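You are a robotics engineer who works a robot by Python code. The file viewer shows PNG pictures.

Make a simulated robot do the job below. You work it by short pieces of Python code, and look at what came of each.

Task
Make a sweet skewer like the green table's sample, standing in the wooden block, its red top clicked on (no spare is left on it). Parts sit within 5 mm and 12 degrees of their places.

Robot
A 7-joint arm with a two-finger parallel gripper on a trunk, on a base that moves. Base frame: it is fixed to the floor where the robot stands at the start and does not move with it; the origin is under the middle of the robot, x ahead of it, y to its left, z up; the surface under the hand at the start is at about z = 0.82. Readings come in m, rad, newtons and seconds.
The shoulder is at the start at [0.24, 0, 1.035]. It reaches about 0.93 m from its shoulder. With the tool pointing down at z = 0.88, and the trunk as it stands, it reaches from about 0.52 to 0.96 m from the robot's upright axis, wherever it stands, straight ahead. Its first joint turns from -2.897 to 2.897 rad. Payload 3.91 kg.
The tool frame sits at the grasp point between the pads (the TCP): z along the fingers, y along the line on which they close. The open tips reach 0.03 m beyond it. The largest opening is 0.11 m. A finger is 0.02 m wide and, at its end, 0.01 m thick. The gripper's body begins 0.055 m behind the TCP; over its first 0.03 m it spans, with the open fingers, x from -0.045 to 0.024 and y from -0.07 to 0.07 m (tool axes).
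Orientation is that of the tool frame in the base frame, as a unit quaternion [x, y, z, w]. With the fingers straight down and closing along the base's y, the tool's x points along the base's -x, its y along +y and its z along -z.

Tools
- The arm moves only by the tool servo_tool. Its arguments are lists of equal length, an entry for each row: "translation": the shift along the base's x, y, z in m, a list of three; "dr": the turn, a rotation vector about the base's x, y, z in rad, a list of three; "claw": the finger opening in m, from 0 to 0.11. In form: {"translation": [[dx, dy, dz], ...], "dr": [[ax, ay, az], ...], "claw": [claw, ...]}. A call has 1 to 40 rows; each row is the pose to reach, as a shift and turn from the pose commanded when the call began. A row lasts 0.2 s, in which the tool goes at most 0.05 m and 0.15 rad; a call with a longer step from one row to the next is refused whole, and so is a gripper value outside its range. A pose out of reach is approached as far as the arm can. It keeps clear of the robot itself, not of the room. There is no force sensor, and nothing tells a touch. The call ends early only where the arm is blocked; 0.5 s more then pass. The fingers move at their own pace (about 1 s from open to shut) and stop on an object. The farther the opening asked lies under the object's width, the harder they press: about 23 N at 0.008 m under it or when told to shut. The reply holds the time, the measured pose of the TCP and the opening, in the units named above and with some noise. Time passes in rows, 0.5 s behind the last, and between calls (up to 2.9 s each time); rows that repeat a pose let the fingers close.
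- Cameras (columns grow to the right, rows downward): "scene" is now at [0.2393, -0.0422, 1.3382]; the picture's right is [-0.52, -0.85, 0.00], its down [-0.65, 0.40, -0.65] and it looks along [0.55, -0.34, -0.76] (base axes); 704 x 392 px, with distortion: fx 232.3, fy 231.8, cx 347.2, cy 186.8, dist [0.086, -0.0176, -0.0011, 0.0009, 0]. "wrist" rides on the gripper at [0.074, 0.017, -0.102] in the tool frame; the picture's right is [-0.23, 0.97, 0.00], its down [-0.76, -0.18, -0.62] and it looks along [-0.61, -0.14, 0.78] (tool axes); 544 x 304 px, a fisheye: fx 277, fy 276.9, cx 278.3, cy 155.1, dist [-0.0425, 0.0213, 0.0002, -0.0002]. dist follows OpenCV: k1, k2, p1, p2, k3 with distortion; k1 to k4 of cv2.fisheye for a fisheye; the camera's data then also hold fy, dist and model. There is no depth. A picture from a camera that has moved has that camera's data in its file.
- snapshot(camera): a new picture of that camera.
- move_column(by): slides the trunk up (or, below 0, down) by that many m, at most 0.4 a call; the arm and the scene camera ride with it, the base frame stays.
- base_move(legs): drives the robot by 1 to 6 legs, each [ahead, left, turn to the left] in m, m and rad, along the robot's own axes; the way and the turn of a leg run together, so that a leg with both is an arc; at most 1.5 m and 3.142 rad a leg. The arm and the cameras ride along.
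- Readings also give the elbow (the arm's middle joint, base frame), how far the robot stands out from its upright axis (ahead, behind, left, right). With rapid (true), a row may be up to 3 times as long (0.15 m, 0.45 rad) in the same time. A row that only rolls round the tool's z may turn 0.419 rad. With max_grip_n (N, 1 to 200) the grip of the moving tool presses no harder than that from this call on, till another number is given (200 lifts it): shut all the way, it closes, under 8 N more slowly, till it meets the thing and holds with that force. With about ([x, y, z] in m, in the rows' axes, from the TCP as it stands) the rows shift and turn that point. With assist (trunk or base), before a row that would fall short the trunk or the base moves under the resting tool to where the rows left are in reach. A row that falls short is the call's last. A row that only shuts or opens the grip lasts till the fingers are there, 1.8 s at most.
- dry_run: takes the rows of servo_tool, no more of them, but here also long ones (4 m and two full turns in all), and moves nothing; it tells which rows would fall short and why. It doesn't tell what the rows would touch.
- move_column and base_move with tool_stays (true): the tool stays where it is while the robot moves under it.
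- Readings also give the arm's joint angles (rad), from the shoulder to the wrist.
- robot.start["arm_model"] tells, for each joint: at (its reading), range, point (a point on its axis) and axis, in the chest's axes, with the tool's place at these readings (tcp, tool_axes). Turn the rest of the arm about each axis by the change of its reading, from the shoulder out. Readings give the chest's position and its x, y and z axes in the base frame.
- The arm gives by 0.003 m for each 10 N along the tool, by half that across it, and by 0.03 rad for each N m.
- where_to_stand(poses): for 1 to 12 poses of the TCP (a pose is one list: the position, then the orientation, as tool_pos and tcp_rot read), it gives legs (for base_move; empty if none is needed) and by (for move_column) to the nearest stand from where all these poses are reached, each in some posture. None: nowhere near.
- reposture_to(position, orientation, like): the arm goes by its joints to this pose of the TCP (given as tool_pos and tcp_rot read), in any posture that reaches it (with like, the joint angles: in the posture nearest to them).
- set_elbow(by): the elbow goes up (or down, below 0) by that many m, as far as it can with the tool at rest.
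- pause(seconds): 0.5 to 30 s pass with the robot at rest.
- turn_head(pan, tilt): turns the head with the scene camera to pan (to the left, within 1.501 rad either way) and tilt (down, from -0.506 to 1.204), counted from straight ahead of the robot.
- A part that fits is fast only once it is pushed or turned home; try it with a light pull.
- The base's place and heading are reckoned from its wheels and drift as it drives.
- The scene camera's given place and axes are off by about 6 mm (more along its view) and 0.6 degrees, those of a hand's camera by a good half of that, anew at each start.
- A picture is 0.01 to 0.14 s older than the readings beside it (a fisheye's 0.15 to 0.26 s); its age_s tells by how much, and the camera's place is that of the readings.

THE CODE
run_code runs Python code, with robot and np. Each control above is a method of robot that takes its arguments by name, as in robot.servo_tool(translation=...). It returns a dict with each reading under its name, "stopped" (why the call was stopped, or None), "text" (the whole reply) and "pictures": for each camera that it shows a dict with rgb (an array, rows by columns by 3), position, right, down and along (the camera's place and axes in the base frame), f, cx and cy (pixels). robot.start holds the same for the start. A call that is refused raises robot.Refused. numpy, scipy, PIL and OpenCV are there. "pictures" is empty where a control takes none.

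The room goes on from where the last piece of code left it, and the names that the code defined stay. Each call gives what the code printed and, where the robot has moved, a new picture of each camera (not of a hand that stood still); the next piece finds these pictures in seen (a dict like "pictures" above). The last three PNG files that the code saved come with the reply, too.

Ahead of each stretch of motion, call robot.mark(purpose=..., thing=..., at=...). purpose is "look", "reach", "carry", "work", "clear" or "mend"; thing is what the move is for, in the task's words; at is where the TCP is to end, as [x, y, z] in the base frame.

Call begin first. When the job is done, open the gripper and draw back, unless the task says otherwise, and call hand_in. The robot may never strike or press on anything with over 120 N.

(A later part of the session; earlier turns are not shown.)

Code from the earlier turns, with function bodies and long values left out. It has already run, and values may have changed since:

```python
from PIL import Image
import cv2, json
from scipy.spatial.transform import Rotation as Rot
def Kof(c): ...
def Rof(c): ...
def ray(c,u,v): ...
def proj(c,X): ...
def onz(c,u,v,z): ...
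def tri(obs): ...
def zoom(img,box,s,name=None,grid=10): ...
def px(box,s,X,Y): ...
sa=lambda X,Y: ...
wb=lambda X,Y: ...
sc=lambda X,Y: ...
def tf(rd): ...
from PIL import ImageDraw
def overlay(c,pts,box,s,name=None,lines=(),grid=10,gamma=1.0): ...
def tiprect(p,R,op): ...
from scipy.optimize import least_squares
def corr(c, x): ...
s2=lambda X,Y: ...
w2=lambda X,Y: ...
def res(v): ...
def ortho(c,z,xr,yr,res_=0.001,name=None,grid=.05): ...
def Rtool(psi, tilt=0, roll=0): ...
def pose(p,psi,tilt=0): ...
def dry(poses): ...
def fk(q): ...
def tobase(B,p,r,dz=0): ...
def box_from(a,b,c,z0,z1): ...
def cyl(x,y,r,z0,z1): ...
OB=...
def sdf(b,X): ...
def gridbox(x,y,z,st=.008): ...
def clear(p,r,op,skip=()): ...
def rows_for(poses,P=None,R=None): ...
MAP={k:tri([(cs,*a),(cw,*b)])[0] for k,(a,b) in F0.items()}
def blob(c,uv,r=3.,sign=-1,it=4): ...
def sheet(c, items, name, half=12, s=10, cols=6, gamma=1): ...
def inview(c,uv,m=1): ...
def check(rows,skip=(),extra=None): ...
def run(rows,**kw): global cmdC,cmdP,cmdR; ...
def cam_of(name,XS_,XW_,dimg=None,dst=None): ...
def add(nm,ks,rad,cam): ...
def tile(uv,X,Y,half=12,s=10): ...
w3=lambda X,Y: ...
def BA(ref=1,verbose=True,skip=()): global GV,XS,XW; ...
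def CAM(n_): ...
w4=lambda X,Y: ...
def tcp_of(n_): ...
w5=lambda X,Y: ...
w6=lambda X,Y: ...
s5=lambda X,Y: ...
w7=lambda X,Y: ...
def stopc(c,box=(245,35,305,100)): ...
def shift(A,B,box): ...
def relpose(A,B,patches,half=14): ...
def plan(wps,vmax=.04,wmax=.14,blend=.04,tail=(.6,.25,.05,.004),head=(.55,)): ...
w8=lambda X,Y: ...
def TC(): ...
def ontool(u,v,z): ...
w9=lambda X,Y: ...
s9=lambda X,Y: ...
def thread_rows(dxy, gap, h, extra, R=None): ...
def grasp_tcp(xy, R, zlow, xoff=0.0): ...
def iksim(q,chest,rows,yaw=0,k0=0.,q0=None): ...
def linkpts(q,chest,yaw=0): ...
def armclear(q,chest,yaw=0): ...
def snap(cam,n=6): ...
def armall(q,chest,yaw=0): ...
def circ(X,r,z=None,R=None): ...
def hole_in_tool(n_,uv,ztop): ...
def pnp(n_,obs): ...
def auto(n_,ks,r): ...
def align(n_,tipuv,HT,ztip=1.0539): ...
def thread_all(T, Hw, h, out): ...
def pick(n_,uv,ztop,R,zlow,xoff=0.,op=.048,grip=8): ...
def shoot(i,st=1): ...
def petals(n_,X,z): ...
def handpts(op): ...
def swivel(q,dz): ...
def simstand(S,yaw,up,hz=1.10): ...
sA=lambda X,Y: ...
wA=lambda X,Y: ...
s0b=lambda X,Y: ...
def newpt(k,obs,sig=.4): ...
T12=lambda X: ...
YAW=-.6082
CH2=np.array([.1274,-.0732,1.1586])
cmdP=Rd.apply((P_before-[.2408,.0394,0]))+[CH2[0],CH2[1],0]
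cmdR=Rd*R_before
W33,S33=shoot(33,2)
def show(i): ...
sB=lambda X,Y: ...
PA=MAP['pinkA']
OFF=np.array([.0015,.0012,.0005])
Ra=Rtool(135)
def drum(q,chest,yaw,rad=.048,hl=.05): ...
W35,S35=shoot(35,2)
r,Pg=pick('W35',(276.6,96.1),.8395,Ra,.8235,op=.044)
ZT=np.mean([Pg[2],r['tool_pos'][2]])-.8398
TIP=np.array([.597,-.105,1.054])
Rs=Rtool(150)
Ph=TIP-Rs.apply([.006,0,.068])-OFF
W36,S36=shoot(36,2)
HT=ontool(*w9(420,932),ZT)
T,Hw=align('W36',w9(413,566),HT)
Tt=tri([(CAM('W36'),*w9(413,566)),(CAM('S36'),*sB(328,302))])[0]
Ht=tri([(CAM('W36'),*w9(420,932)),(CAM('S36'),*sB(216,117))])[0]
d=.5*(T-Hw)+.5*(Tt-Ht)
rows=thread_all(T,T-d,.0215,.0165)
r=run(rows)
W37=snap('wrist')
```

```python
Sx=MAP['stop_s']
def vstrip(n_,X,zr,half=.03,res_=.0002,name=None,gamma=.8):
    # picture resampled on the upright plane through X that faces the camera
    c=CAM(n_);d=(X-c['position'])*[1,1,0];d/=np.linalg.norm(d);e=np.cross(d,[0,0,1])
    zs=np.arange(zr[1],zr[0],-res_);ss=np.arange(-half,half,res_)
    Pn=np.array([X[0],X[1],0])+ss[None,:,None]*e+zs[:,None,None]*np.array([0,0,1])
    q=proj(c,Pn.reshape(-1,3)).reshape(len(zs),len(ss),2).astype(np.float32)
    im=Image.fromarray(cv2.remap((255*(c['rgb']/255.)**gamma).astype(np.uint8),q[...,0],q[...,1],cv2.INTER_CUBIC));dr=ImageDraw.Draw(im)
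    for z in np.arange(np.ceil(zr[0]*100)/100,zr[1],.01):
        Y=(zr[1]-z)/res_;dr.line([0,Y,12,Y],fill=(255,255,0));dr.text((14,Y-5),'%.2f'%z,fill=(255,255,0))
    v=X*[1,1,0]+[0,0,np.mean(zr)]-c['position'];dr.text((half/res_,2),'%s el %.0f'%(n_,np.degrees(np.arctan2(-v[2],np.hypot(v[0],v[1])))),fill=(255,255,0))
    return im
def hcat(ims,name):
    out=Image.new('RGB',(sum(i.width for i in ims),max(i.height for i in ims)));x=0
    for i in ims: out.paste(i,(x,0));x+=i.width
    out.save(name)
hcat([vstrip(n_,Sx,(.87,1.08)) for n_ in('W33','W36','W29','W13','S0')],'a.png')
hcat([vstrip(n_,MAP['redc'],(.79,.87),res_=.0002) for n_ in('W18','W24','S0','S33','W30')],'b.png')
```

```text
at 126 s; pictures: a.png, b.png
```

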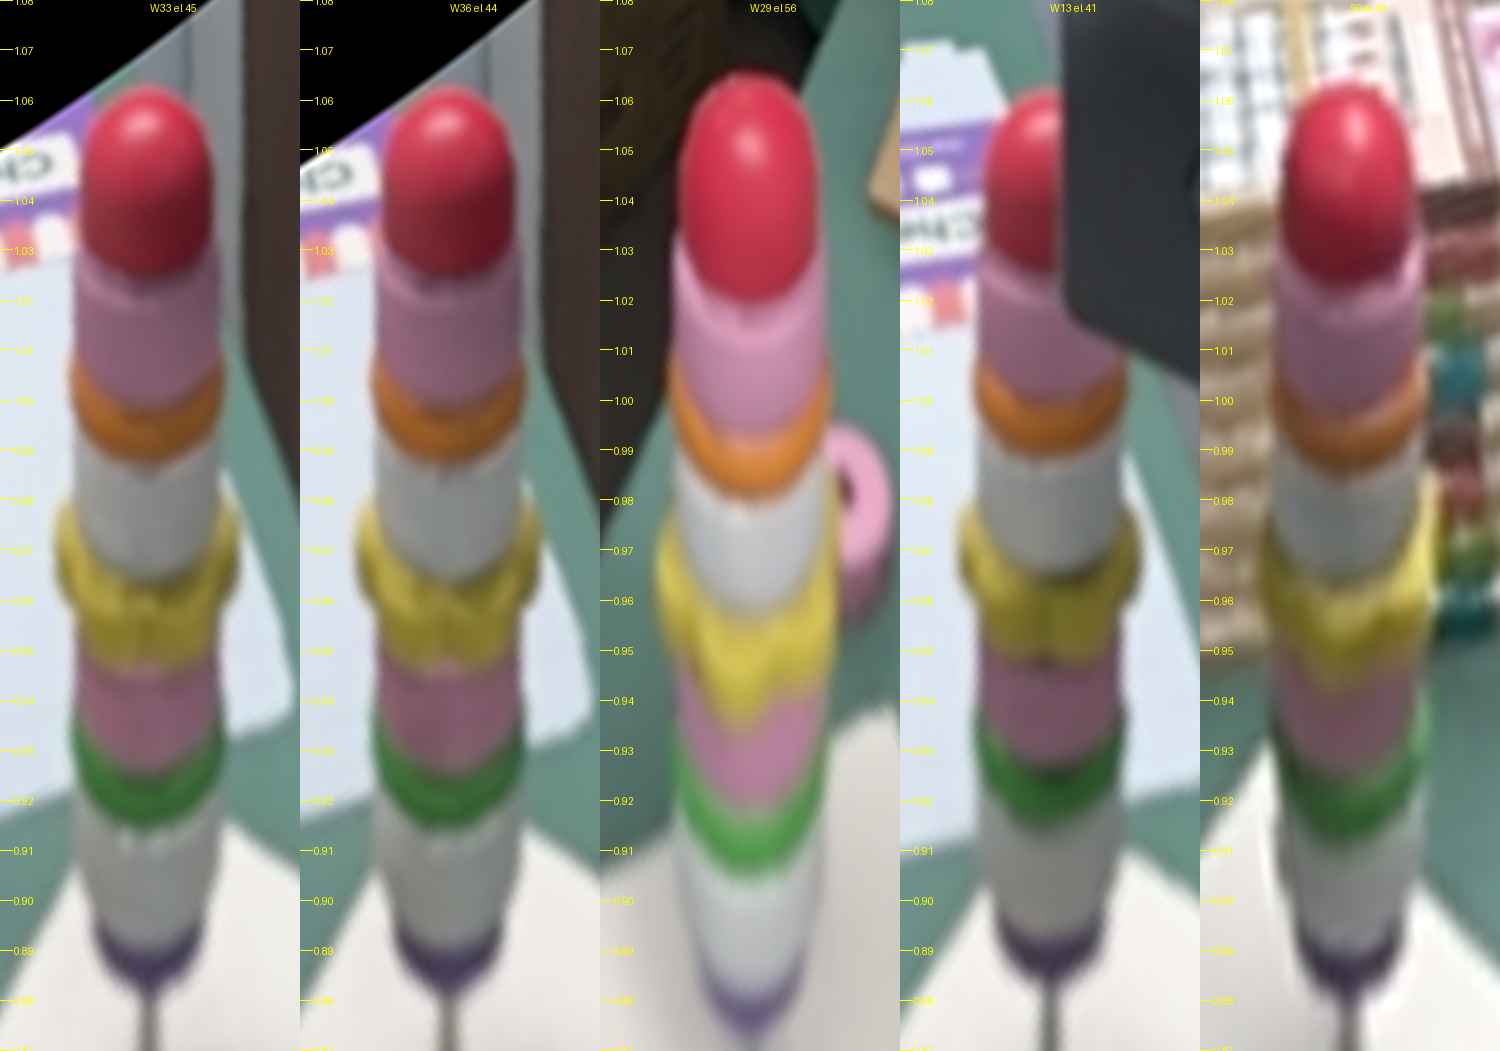

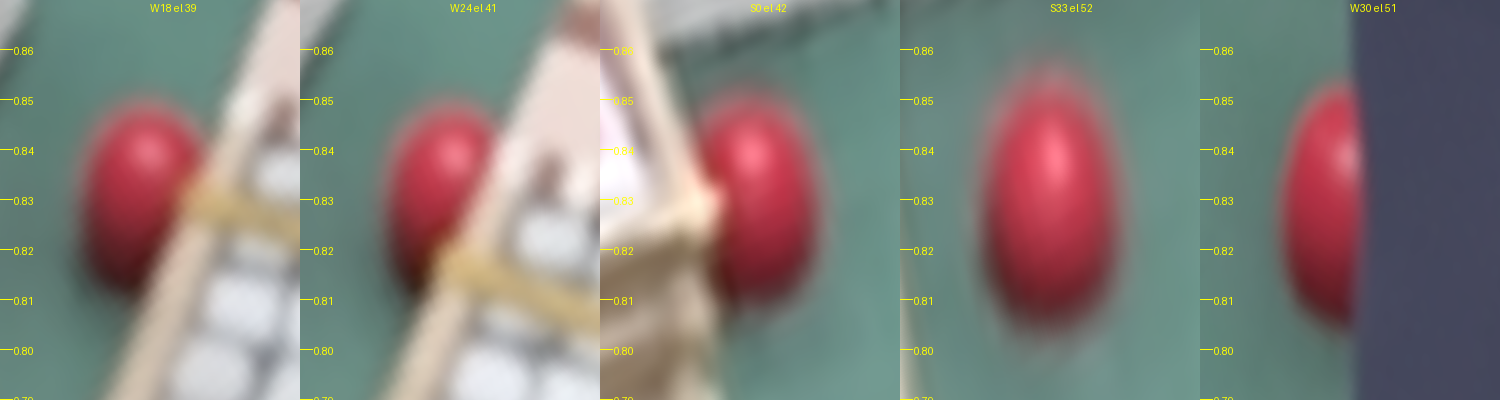

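```python
robot.mark(purpose='clear',thing='second pink sweet',at=cmdP.round(3).tolist())
r=run([(cmdP,cmdR,.046)])
OB['stack']=cyl(.598,-.106,.02,.82,1.037)
B_=[MAP['stackB%d'%i][:2] for i in(1,3,2)];OB['stackB']=box_from(*B_,.82,.948);OB['stackB'][2][:2]+=.003
RD=MAP['redc'];Ra=Rtool(90);print(RD,[clear(grasp_tcp(RD[:2],Rtool(psi),.821),Rtool(psi),.044) for psi in(70,80,90,100,110)])
rows=plan([(cmdP+[0,0,.055],cmdR,.046),([.56,-.3,1.115],Rtool(120),.046),([RD[0],RD[1]-.004,1.06],Ra,.046),([RD[0],RD[1]-.002,.99],Ra,.046)],blend=.025)
print([clear(*x) for x in rows],dry(rows+[([RD[0],RD[1],.851],Ra,.044)])['text'])
qs=iksim(r['joint angles'],CH2,rows+[([RD[0],RD[1],z],Ra,.044) for z in(.92,.89,.851)],YAW);print([armall(q,CH2,YAW) for q in qs[-4:]],qs[-1])
```

```text
t 126.3 stopped None pos [ 0.5993 -0.1063  1.05  ] err mm [ 3.8  2.1 -0.6] rot err [ 0.0068  0.0023 -0.0047] open 0.0459 
  q [-1.773, 1.765, 1.381, 2.154, 1.306, 1.627, -0.485] elbow [0.3812, 0.1792, 1.2284] trunk [-0.669, 0.014]
[ 0.4997 -0.5388  0.8344] [(0.01, 'card'), (0.012, 'card'), (0.015, 'card'), (0.018, 'card'), (0.018, 'card')]
[(0.005, 'stack'), (0.016, 'skewer'), (0.022, 'skewer'), (0.051, 'skewer'), (0.086, 'stack'), (0.078, 'sample'), (0.07, 'sample'), (0.075, 'sample'), (0.096, 'sample'), (0.109, 'stackB'), (0.1, 'stackB'), (0.094, 'stackB'), (0.095, 'stackB'), (0.077, 'stackB'), (0.064, 'stackB'), (0.061, 'stackB'), (0.061, 'stackB'), (0.061, 'stackB')] every row is in reach
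[{}, {'skewer': 0.066, 'stack': 0.074}, {'sample': 0.079, 'skewer': 0.055, 'stack': 0.062}, {'stackB': 0.068, 'sample': 0.066, 'skewer': 0.043, 'stack': 0.046}] [-0.5197  1.5764  1.8379  1.7665  1.6185  1.3076 -0.2897]
at 126 s; pictures: scene, wrist
```

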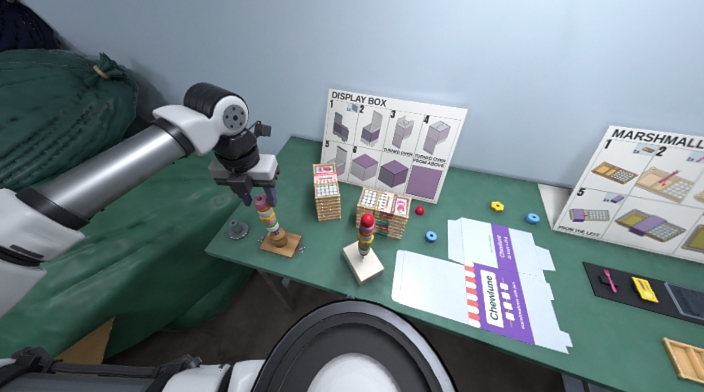

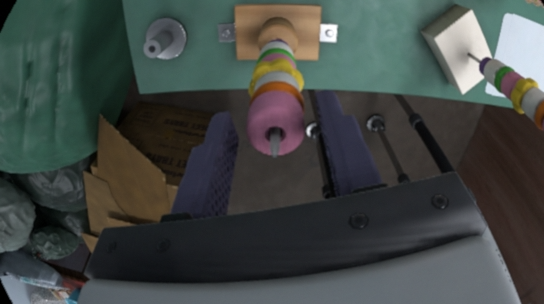

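```python
OFF=np.array([.002,.0018,0]);Ra=Rtool(100)
robot.mark(purpose='reach',thing='red top',at=[float(RD[0]),float(RD[1]),0.851])
rows=plan([(cmdP+[0,0,.055],cmdR,.046),([.56,-.3,1.115],Rtool(125),.046),([RD[0],RD[1]-.004,1.05],Ra,.046),([RD[0],RD[1]-.003,.98],Ra,.046),([RD[0],RD[1],.895]-OFF,Ra,.046)],blend=.025)
print([clear(*x)[0] for x in rows],dry(rows)['text'])
r=run(rows)
W38,S38=shoot(38,2)
q2=iksim(r['joint angles'],CH2,[([RD[0],RD[1],.851],Ra,0)],YAW)[-1];print(armall(q2,CH2,YAW))
def dome(X,z0,rad=.0135,hc=.0135,R=None):
    L=[circ(X,rad,z0),circ(X,rad,z0+hc)]
    for a in(25,45,65): L.append(circ(X,rad*np.cos(np.radians(a)),z0+hc+rad*np.sin(np.radians(a))))
    return L
overlay(CAM('W38'),[RD],(235,50,315,130),10,'a.png',dome(RD,.819))
zoom(W38['rgb'],(235,50,315,130),10,'b.png')
```

```text
[0.004, 0.015, 0.022, 0.044, 0.078, 0.081, 0.073, 0.074, 0.09, 0.109, 0.099, 0.089, 0.088, 0.086, 0.068, 0.062, 0.043, 0.026, 0.022, 0.022, 0.022] every row is in reach
t 130.6 stopped None pos [ 0.4991 -0.5414  0.8953] err mm [ 1.4 -0.8  0.3] rot err [ 0.0033 -0.0054 -0.0004] open 0.0459 
  q [-0.527, 1.67, 1.784, 1.796, 1.522, 1.344, -0.463] elbow [0.5651, -0.1938, 1.181] trunk [-0.669, 0.014]
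{'stackB': 0.069, 'sample': 0.068, 'skewer': 0.05, 'stack': 0.054}
at 131 s; pictures: scene, wrist, a.png, b.png
```

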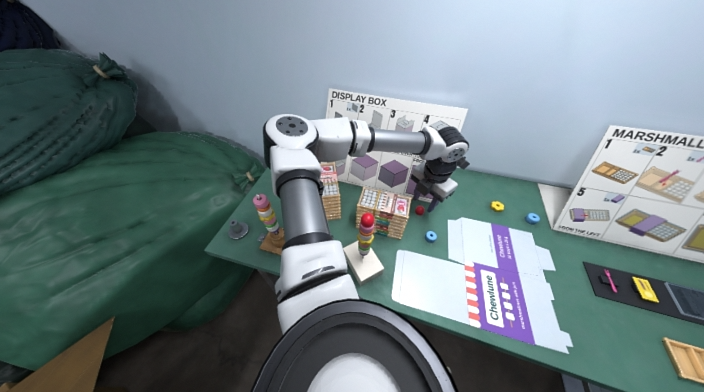

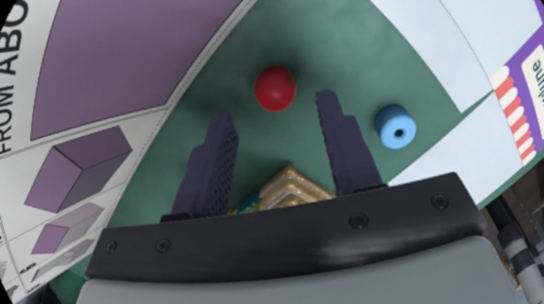

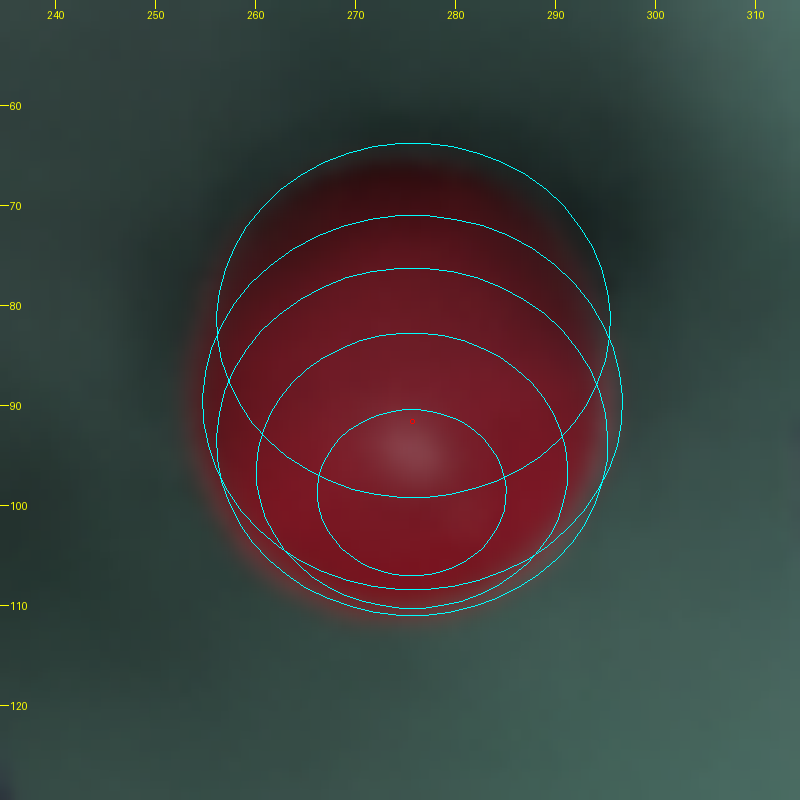

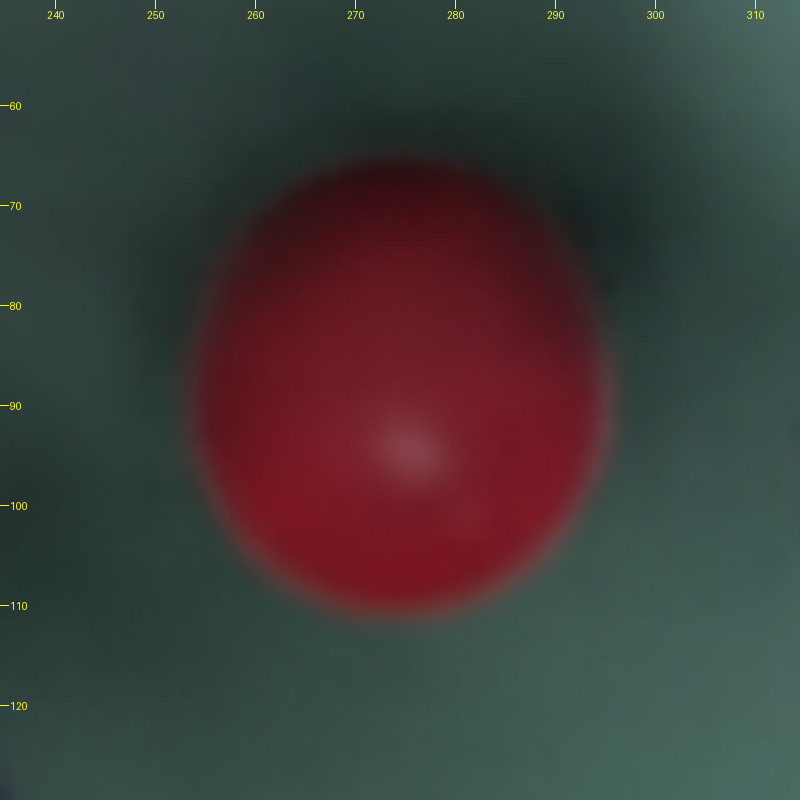

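```python
pnp('W38',auto('W38',['blue'],6))
r,Pg=pick('W38',(274.3,90.5),.8325,Ra,.8215,op=.046,grip=25)
W39,S39=shoot(39,2)
p,R=tcp_of('W39');print(p)
overlay(CAM('W39'),[RD],(215,65,335,165),8,'a.png',dome(Pg,.819),gamma=.7)
```

```text
pnp [-1.9  0.1  0.6  0.1  0.5  0.1] [0.1 0. ]
part [ 0.4987 -0.5384  0.8325] grasp [ 0.4983 -0.5403  0.8511] (0.019, 'card')
t 132.8 stopped None pos [ 0.5    -0.5404  0.8503] err mm [ 1.7 -0.1 -0.8] rot err [ 0.0031 -0.0026 -0.0004] open 0.0267 
  q [-0.511, 1.613, 1.852, 1.768, 1.587, 1.29, -0.464] elbow [0.5646, -0.1969, 1.1568] trunk [-0.669, 0.014]
[ 0.5009 -0.5405  0.851 ]
at 133 s; pictures: scene, wrist, a.png
```

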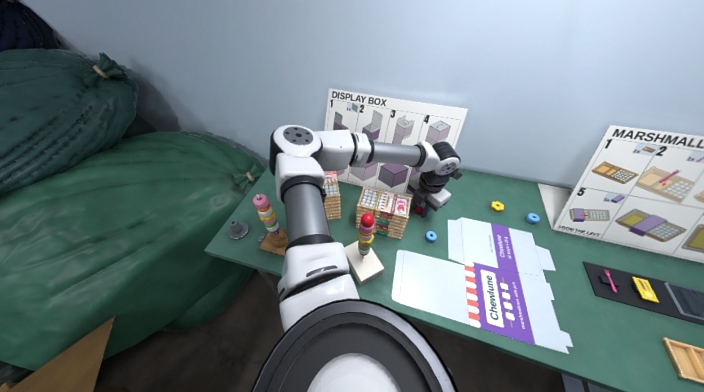

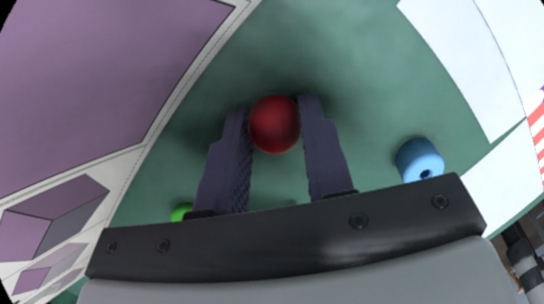

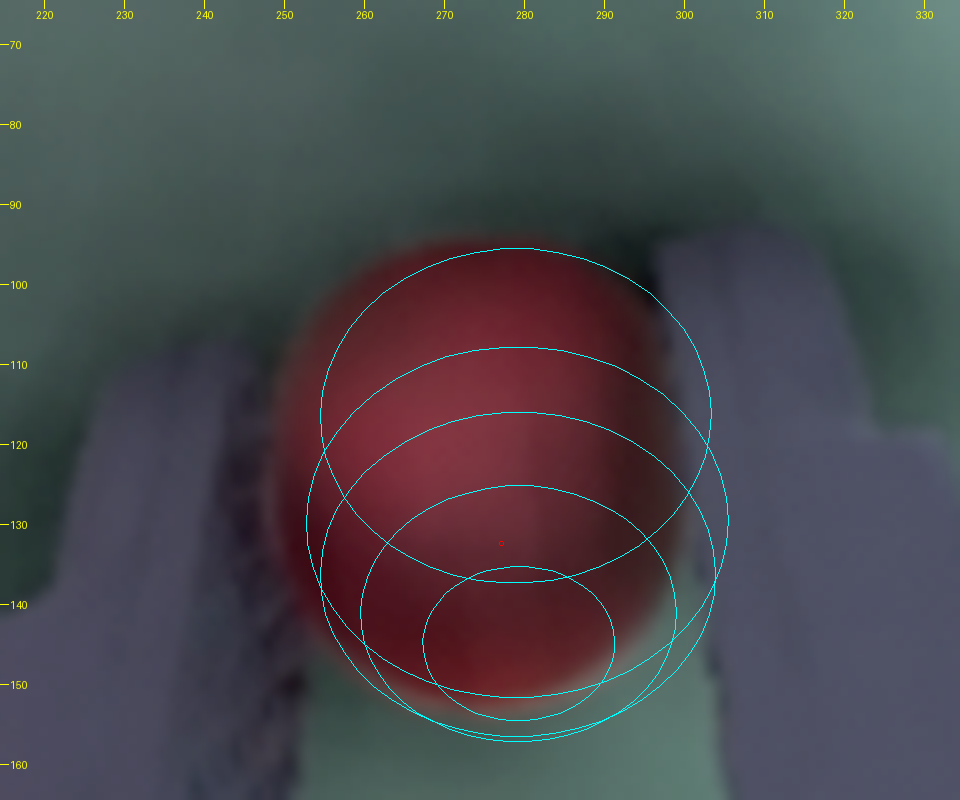

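```python
TIP=np.array([.598,-.105,1.054]);Rs=Rtool(150);OFF=np.array([.003,.0018,.0005]);Ph=TIP-Rs.apply([.004,0,.063])-OFF
robot.mark(purpose='carry',thing='red top',at=[0.598,-0.106,1.07])
rows=plan([(cmdP+[0,-.002,.12],Ra,0),([.505,-.53,1.06],Ra,0),([.56,-.3,1.125],Rtool(127),0),(Ph,Rs,0)],blend=.035,tail=(.6,.25,.06,.01,.002))
print([clear(*x)[0] for x in rows],dry(rows)['text'])
r=run(rows)
W40,S40=shoot(40,2);show(40)
```

```text
[0.022, 0.03, 0.059, 0.058, 0.073, 0.088, 0.096, 0.106, 0.116, 0.097, 0.088, 0.093, 0.101, 0.092, 0.06, 0.034, 0.031, 0.031, 0.031, 0.031, 0.031] every row is in reach
t 137.1 stopped None pos [ 0.5924 -0.1022  1.1159] err mm [ 0.9  2.6 -0.6] rot err [ 0.0082 -0.0001 -0.0047] open 0.0267 
  q [-1.787, 1.829, 1.236, 2.1, 1.18, 1.721, -0.466] elbow [0.3719, 0.1791, 1.255] trunk [-0.669, 0.014]
at 137 s; pictures: scene, wrist, a.png, b.png
```

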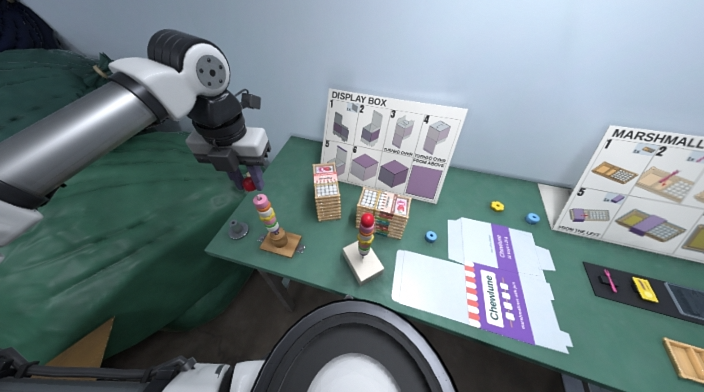

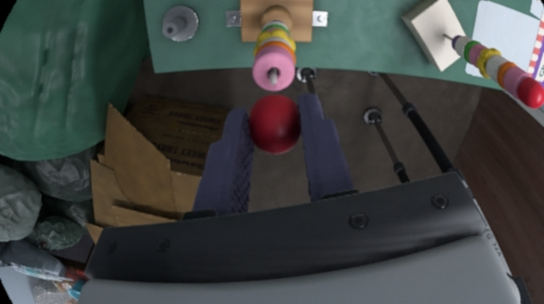

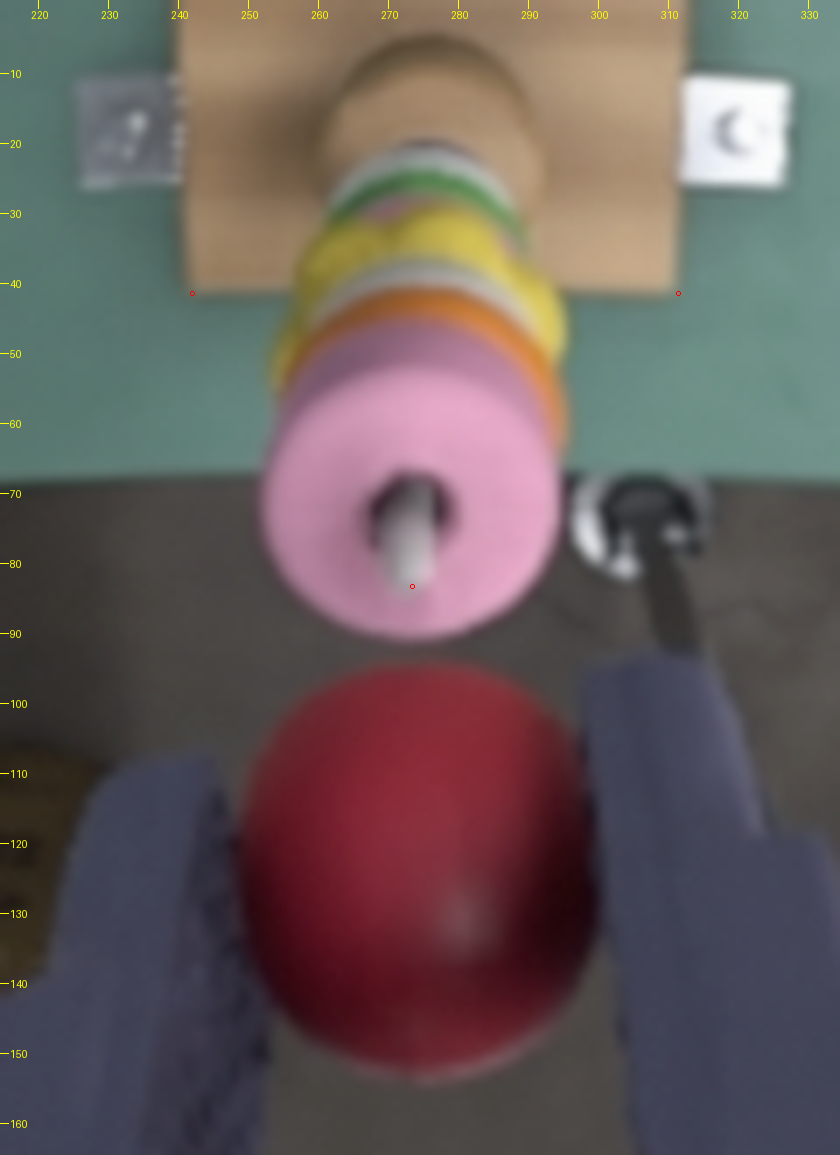

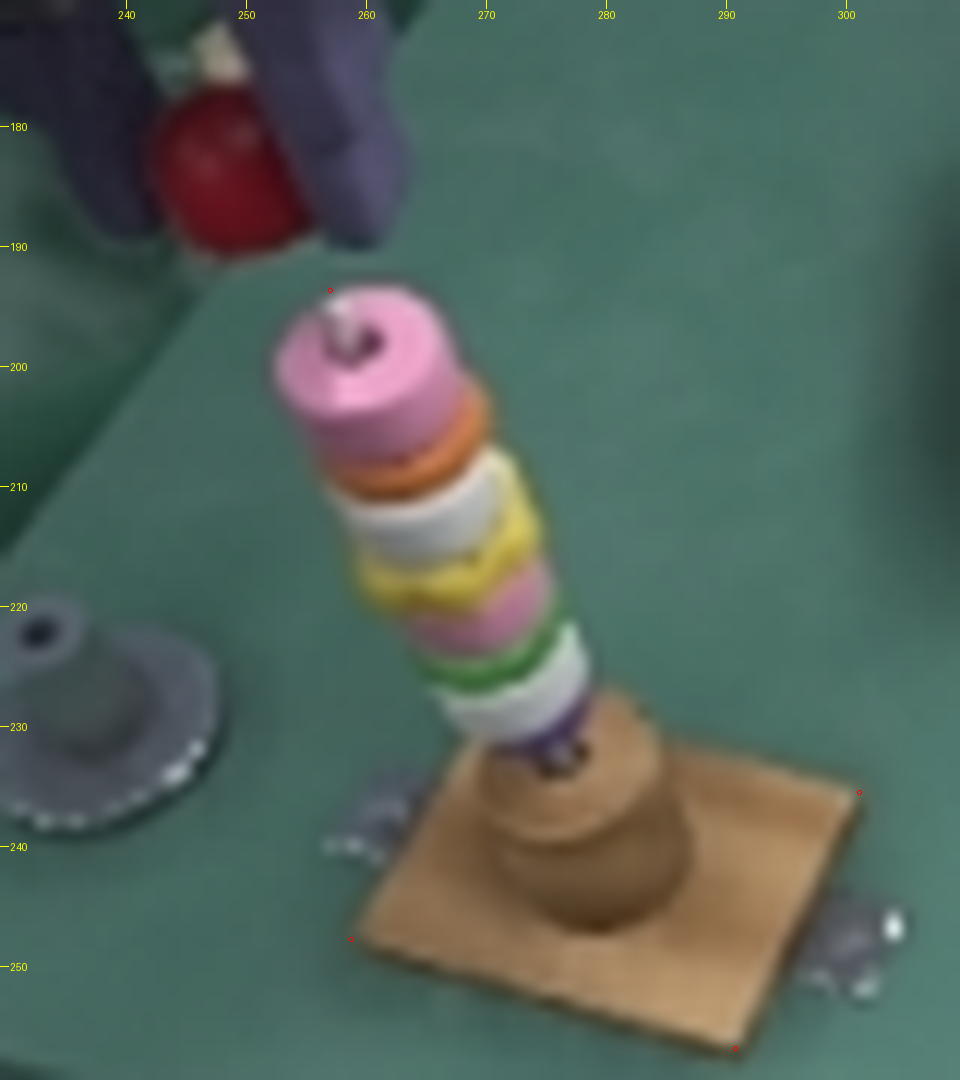

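```python
from scipy.spatial import ConvexHull
def redpts(c,box=(240,90,308,160),ctr=(274.5,124)):
    img=c['rgb'].astype(np.float32);red=(img[...,0]-np.maximum(img[...,1],img[...,2]*.8))/(img[...,0]+8)
    out=[]
    for t in np.radians(np.arange(0,360,6)):
        rr=np.arange(15,36,.1);u=(ctr[0]+rr*np.cos(t)).astype(np.float32);v=(ctr[1]+rr*np.sin(t)).astype(np.float32)
        s=cv2.remap(red,u[None],v[None],cv2.INTER_LINEAR)[0];lo=s[-15:].min();hi=np.median(s[:50]);k=np.argmax(s<(lo+hi)/2);out.append((u[k],v[k]))
    return np.array(out)
def redmodel(x,y,zb,rad,hc,ty=0.):
    a=np.linspace(0,2*np.pi,90);Pn=[np.c_[rad*np.cos(a),rad*np.sin(a),0*a]]
    for e in np.radians(np.arange(0,80,4)): Pn.append(np.c_[rad*np.cos(e)*np.cos(a),rad*np.cos(e)*np.sin(a),np.full(90,-hc-rad*np.sin(e))])
    return Rot.from_euler('y',ty).apply(np.concatenate(Pn))+[x,y,zb]
def fitred(c,zb):
    E=redpts(c)
    def f(v):
        q=proj(TC(),redmodel(v[0],v[1],zb,v[2],v[3]));eq=ConvexHull(q).equations
        return (E@eq[:,:2].T+eq[:,2]).max(1)
    s=least_squares(f,[0,0,.0135,.012],x_scale=.001,diff_step=None,loss='soft_l1',f_scale=.3);return s.x,np.abs(s.fun).mean(),E
x_,e_,E=fitred(W40,.0317);print(x_,e_)
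RX=x_
pnp('W40',dict(b1=w9(190,293),b2=w9(676,296)));pnp('S40',dict(b1=sB(355,940),b2=sB(738,1052),b3=sB(862,795),**auto('S40',['blue'],2.3)))
HT=np.array([x_[0],x_[1],.0317])
T,Hw=align('W40',w9(408,593),HT)
PK=tri([(CAM('W40'),*w9(411,514)),(CAM('S40'),*sB(355,343))]);print('pink top',PK,'tip',tri([(CAM('W40'),*w9(408,593)),(CAM('S40'),*sB(335,303))]))
p,R=tcp_of('W40');M=p+R.apply(redmodel(x_[0],x_[1],.0317,x_[2],x_[3]))
hull=lambda c,M:M[np.r_[ConvexHull(proj(c,M)).vertices,ConvexHull(proj(c,M)).vertices[0]]]
overlay(CAM('W40'),[T,Hw],(235,55,315,160),9,'a.png',[hull(CAM('W40'),M)],gamma=.7)
overlay(CAM('S40'),[T,Hw],(235,170,275,210),20,'b.png',[hull(CAM('S40'),M)],gamma=.7)
```

```text
[-0.0006 -0.0004  0.0133  0.0116] 0.3873676032310752
pnp [-0.1 -0.3 -0.1 -0.5  0.2  0.4] [ 0.1  0.2  0.  -0.2]
pnp [ 0.   0.1  0.2  0.4 -0.5 -0.2] [-0.1  0.1 -0.  -0.1 -0.1 -0.1  0.1  0.1]
tcp-cmd [1.9 2.1 0.3] tip [ 0.5977 -0.1046  1.0539] hole top [ 0.5932 -0.1019  1.0851] shift [  4.5  -2.6 -31.2]
pink top (array([ 0.5988, -0.1052,  1.0379]), [[-0.5, 0.4], [0.2, -0.0]]) tip (array([ 0.5971, -0.1044,  1.0522]), [[0.5, -0.3], [-0.2, 0.0]])
at 137 s; pictures: a.png, b.png
```

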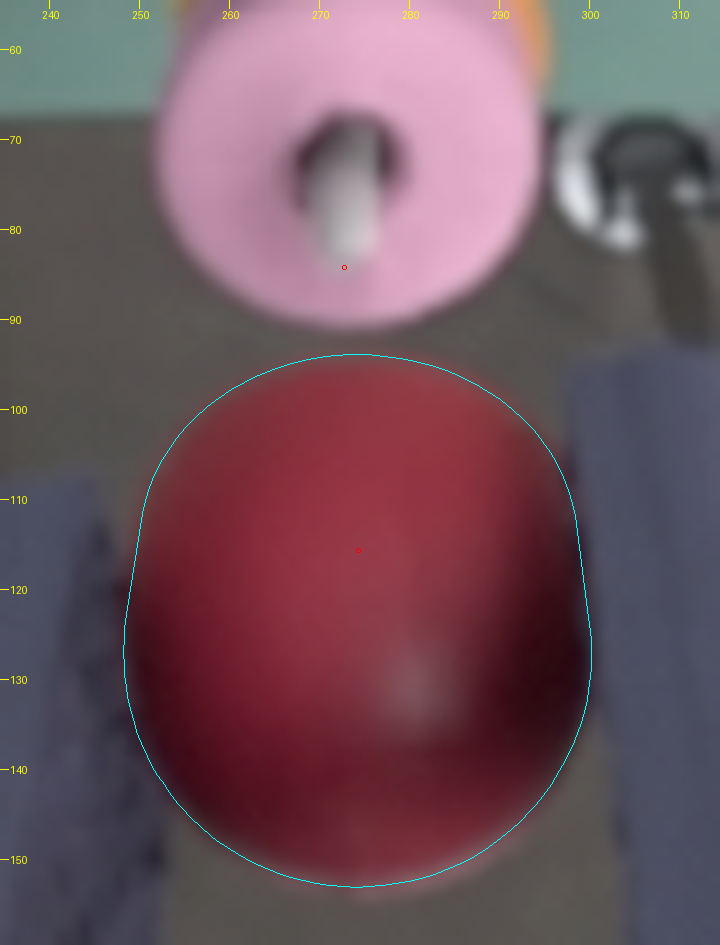

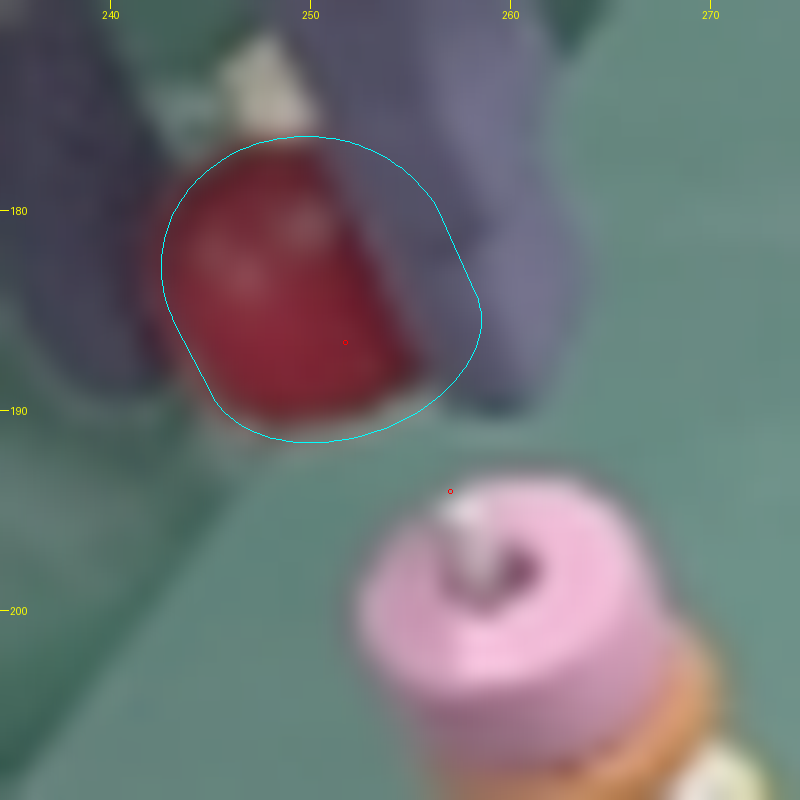

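```python
robot.mark(purpose='work',thing='red top onto the stick',at=[0.598,-0.106,1.07])
d=T-Hw;P0=cmdP+[d[0],d[1],0];gap=-d[2]
rows=[(cmdP+[d[0]*.6,d[1]*.6,-.009],cmdR,0)]+[(P0+[0,0,-z],cmdR,0) for z in(.018,.025,gap-.002,gap+.001,gap+.004,gap+.007,gap+.008,gap+.0082)]
r=run(rows)
W41,S41=shoot(41,2);print(fitred(W41,.0317)[:2],tcp_of('W41')[0]-cmdP)
zoom(W41['rgb'],(225,0,325,165),6,'a.png');zoom(S41['rgb'],(235,170,295,240),14,'b.png')
```

```text
t 139.2 stopped None pos [ 0.5985 -0.1045  1.0777] err mm [2.4 2.9 0.6] rot err [ 0.0082 -0.0001 -0.0047] open 0.0267 
  q [-1.775, 1.787, 1.319, 2.133, 1.258, 1.667, -0.478] elbow [0.378, 0.1759, 1.2387] trunk [-0.669, 0.014]
(array([-0.0006, -0.0004,  0.0133,  0.0116]), np.float64(0.4806363335805159)) [0.0021 0.0018 0.    ]
at 139 s; pictures: scene, wrist, a.png, b.png
```

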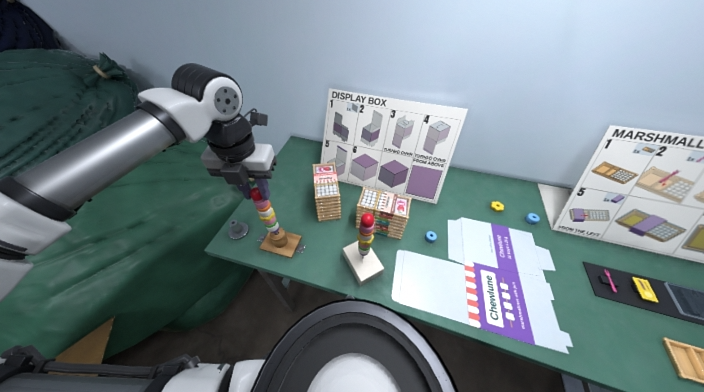

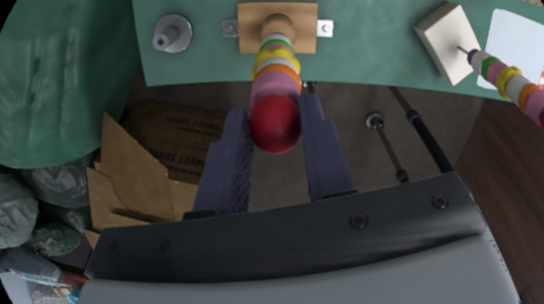

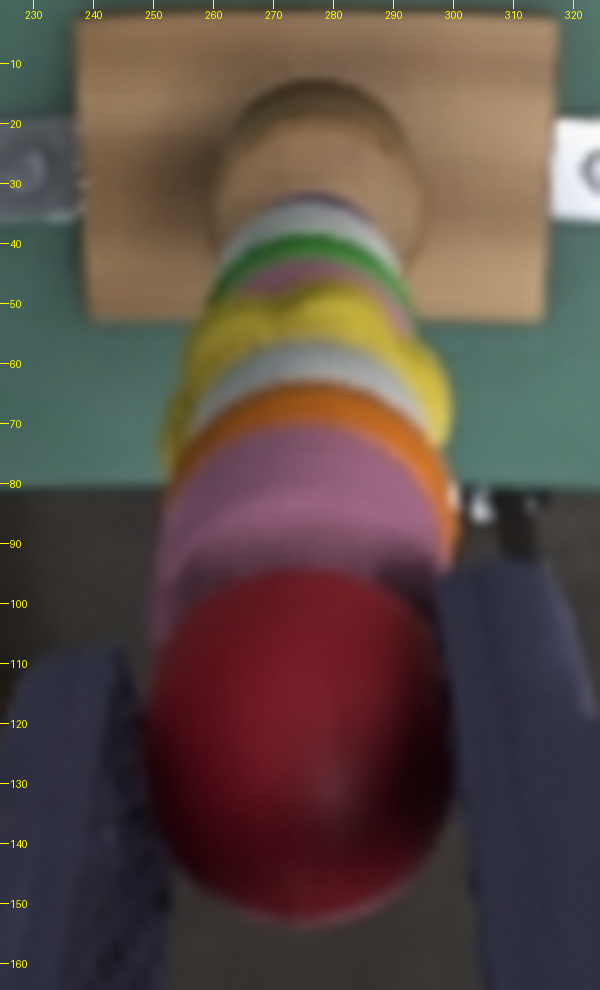

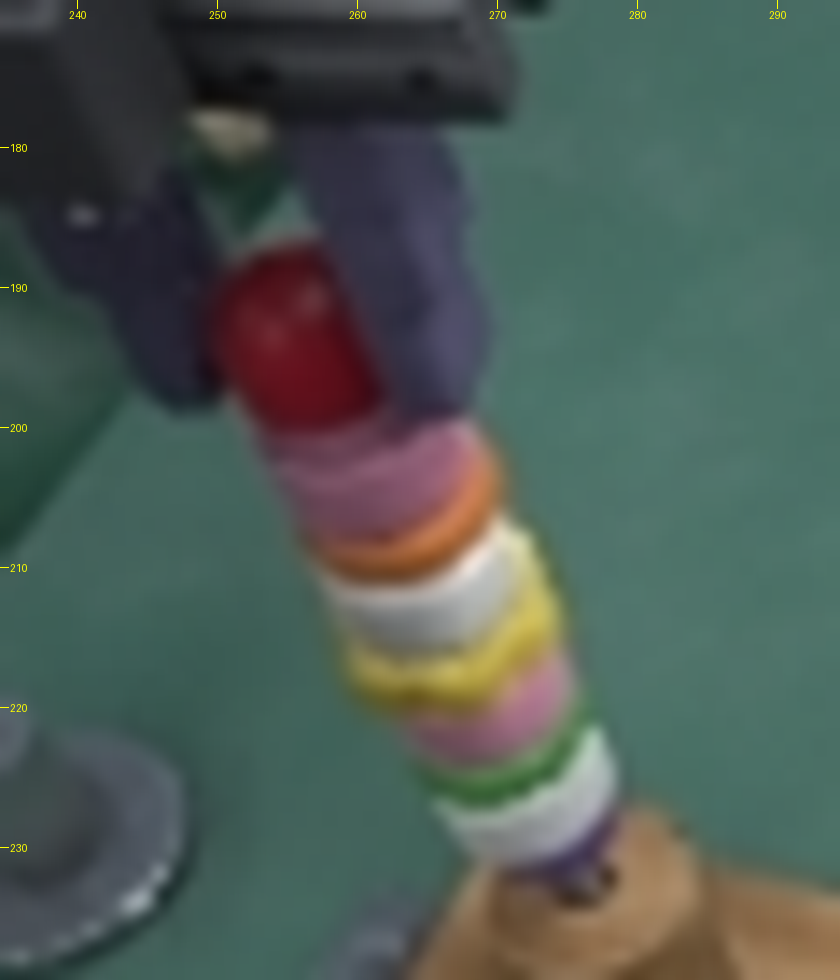

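```python
P0=cmdP.copy();c=np.array([.0008,-.0022,0])
rows=[(P0+c*f+[0,0,-z],cmdR,0) for f,z in[(.6,.002),(1,.005),(1,.008),(1,.011),(1,.0135),(1,.0145),(1,.0147),(1,.0147)]]
r=run(rows)
W42,S42=shoot(42,2);print(fitred(W42,.0317)[:2],tcp_of('W42')[0],cmdP)
zoom(W42['rgb'],(225,0,325,165),6,'a.png');zoom(S42['rgb'],(235,170,295,240),14,'b.png')
```

```text
t 140.9 stopped None pos [ 0.5984 -0.108   1.0718] err mm [1.5 1.6 9.4] rot err [ 0.0048 -0.0054 -0.0047] open 0.027 
  q [-1.768, 1.78, 1.333, 2.136, 1.272, 1.655, -0.485] elbow [0.3826, 0.1774, 1.2367] trunk [-0.669, 0.014]
(array([-0.0009, -0.0005,  0.0135,  0.0111]), np.float64(0.45015605334233144)) [ 0.5996 -0.1079  1.0704] [ 0.5969 -0.1096  1.0624]
at 141 s; pictures: scene, wrist, a.png, b.png
```

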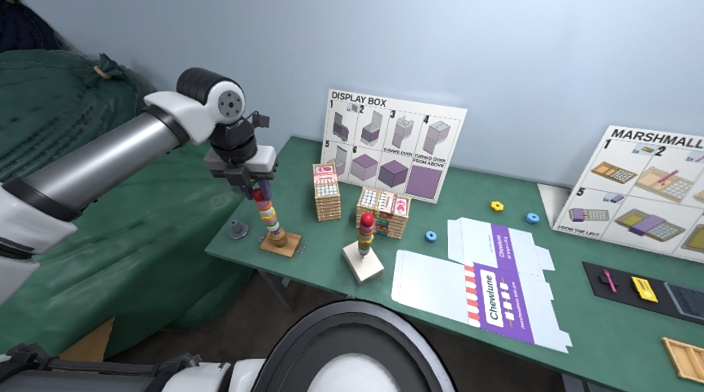

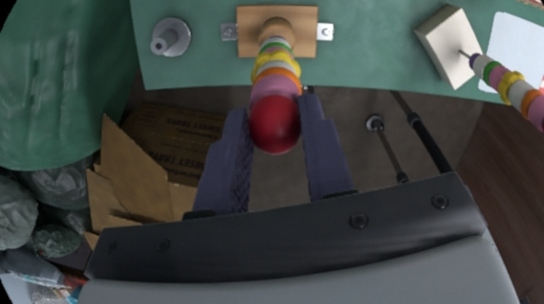

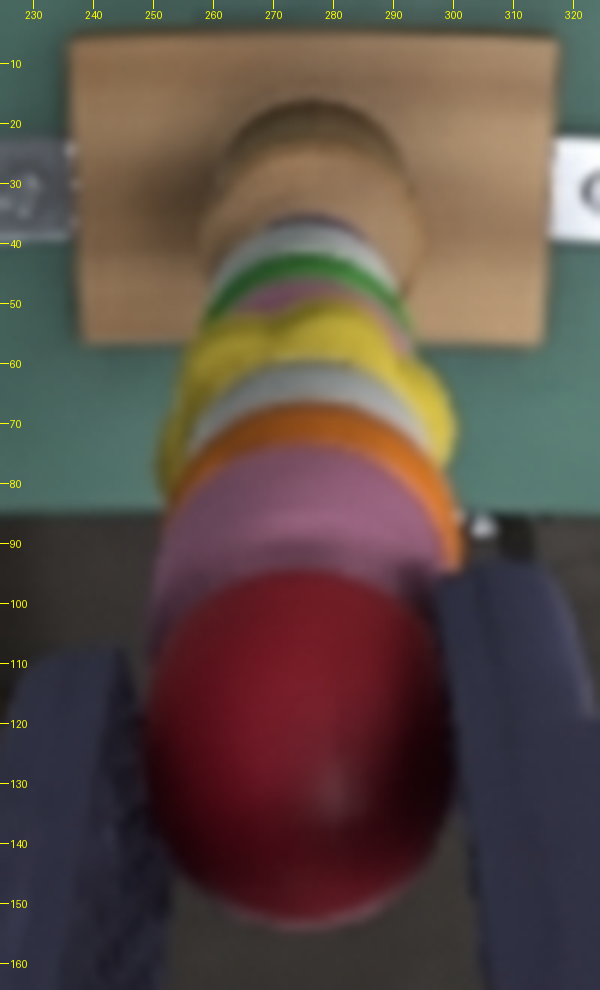

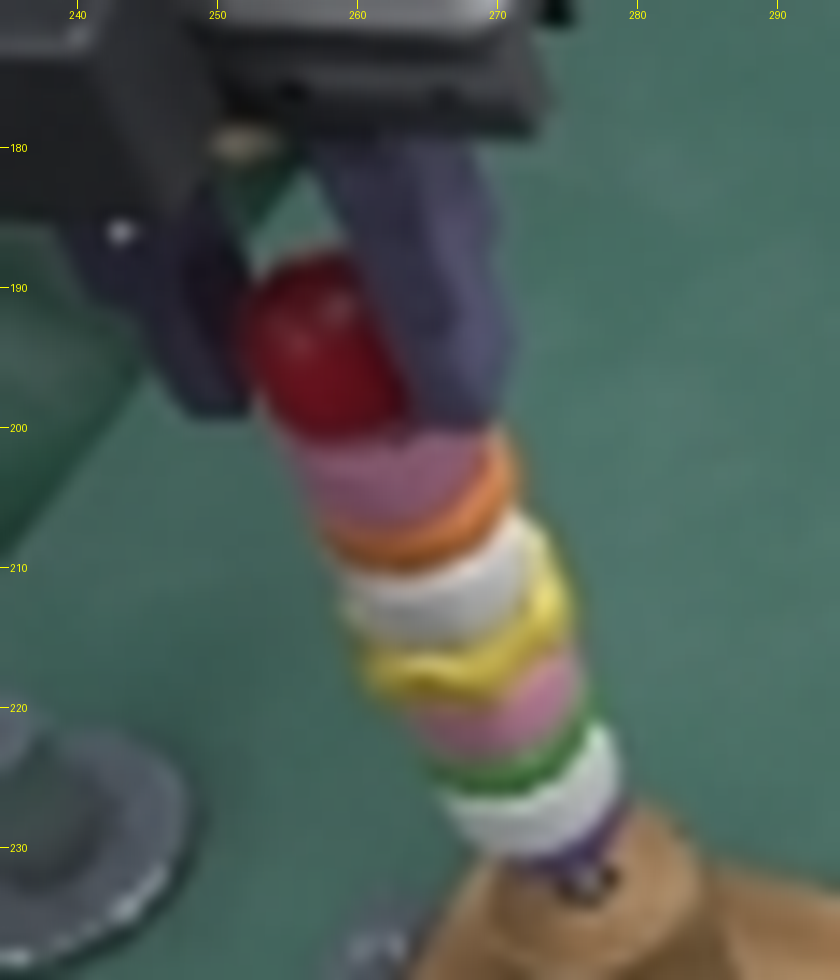

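```python
P0=cmdP.copy()
rows=[([P0[0],P0[1],z],cmdR,0) for z in(1.067,1.071,1.0745,1.0775,1.078,1.078,1.078)]
r=run(rows)
W43,S43=shoot(43,2);print(fitred(W43,.0317)[:2],tcp_of('W43')[0],cmdP)
hcat([zoom(w['rgb'],(235,0,315,165),6) for w in(W41,W42,W43)],'a.png');hcat([zoom(s['rgb'],(245,180,290,240),12) for s in(S41,S42,S43)],'b.png')
```

```text
t 142.4 stopped None pos [ 0.5988 -0.1081  1.0797] err mm [1.9 1.5 1.7] rot err [ 0.0033 -0.003  -0.0047] open 0.027 
  q [-1.768, 1.791, 1.318, 2.129, 1.253, 1.665, -0.483] elbow [0.3811, 0.177, 1.2411] trunk [-0.669, 0.014]
(array([-0.001 , -0.0006,  0.0135,  0.0111]), np.float64(0.48061000983121205)) [ 0.5988 -0.1079  1.0784] [ 0.5969 -0.1096  1.078 ]
at 142 s; pictures: scene, wrist, a.png, b.png
```

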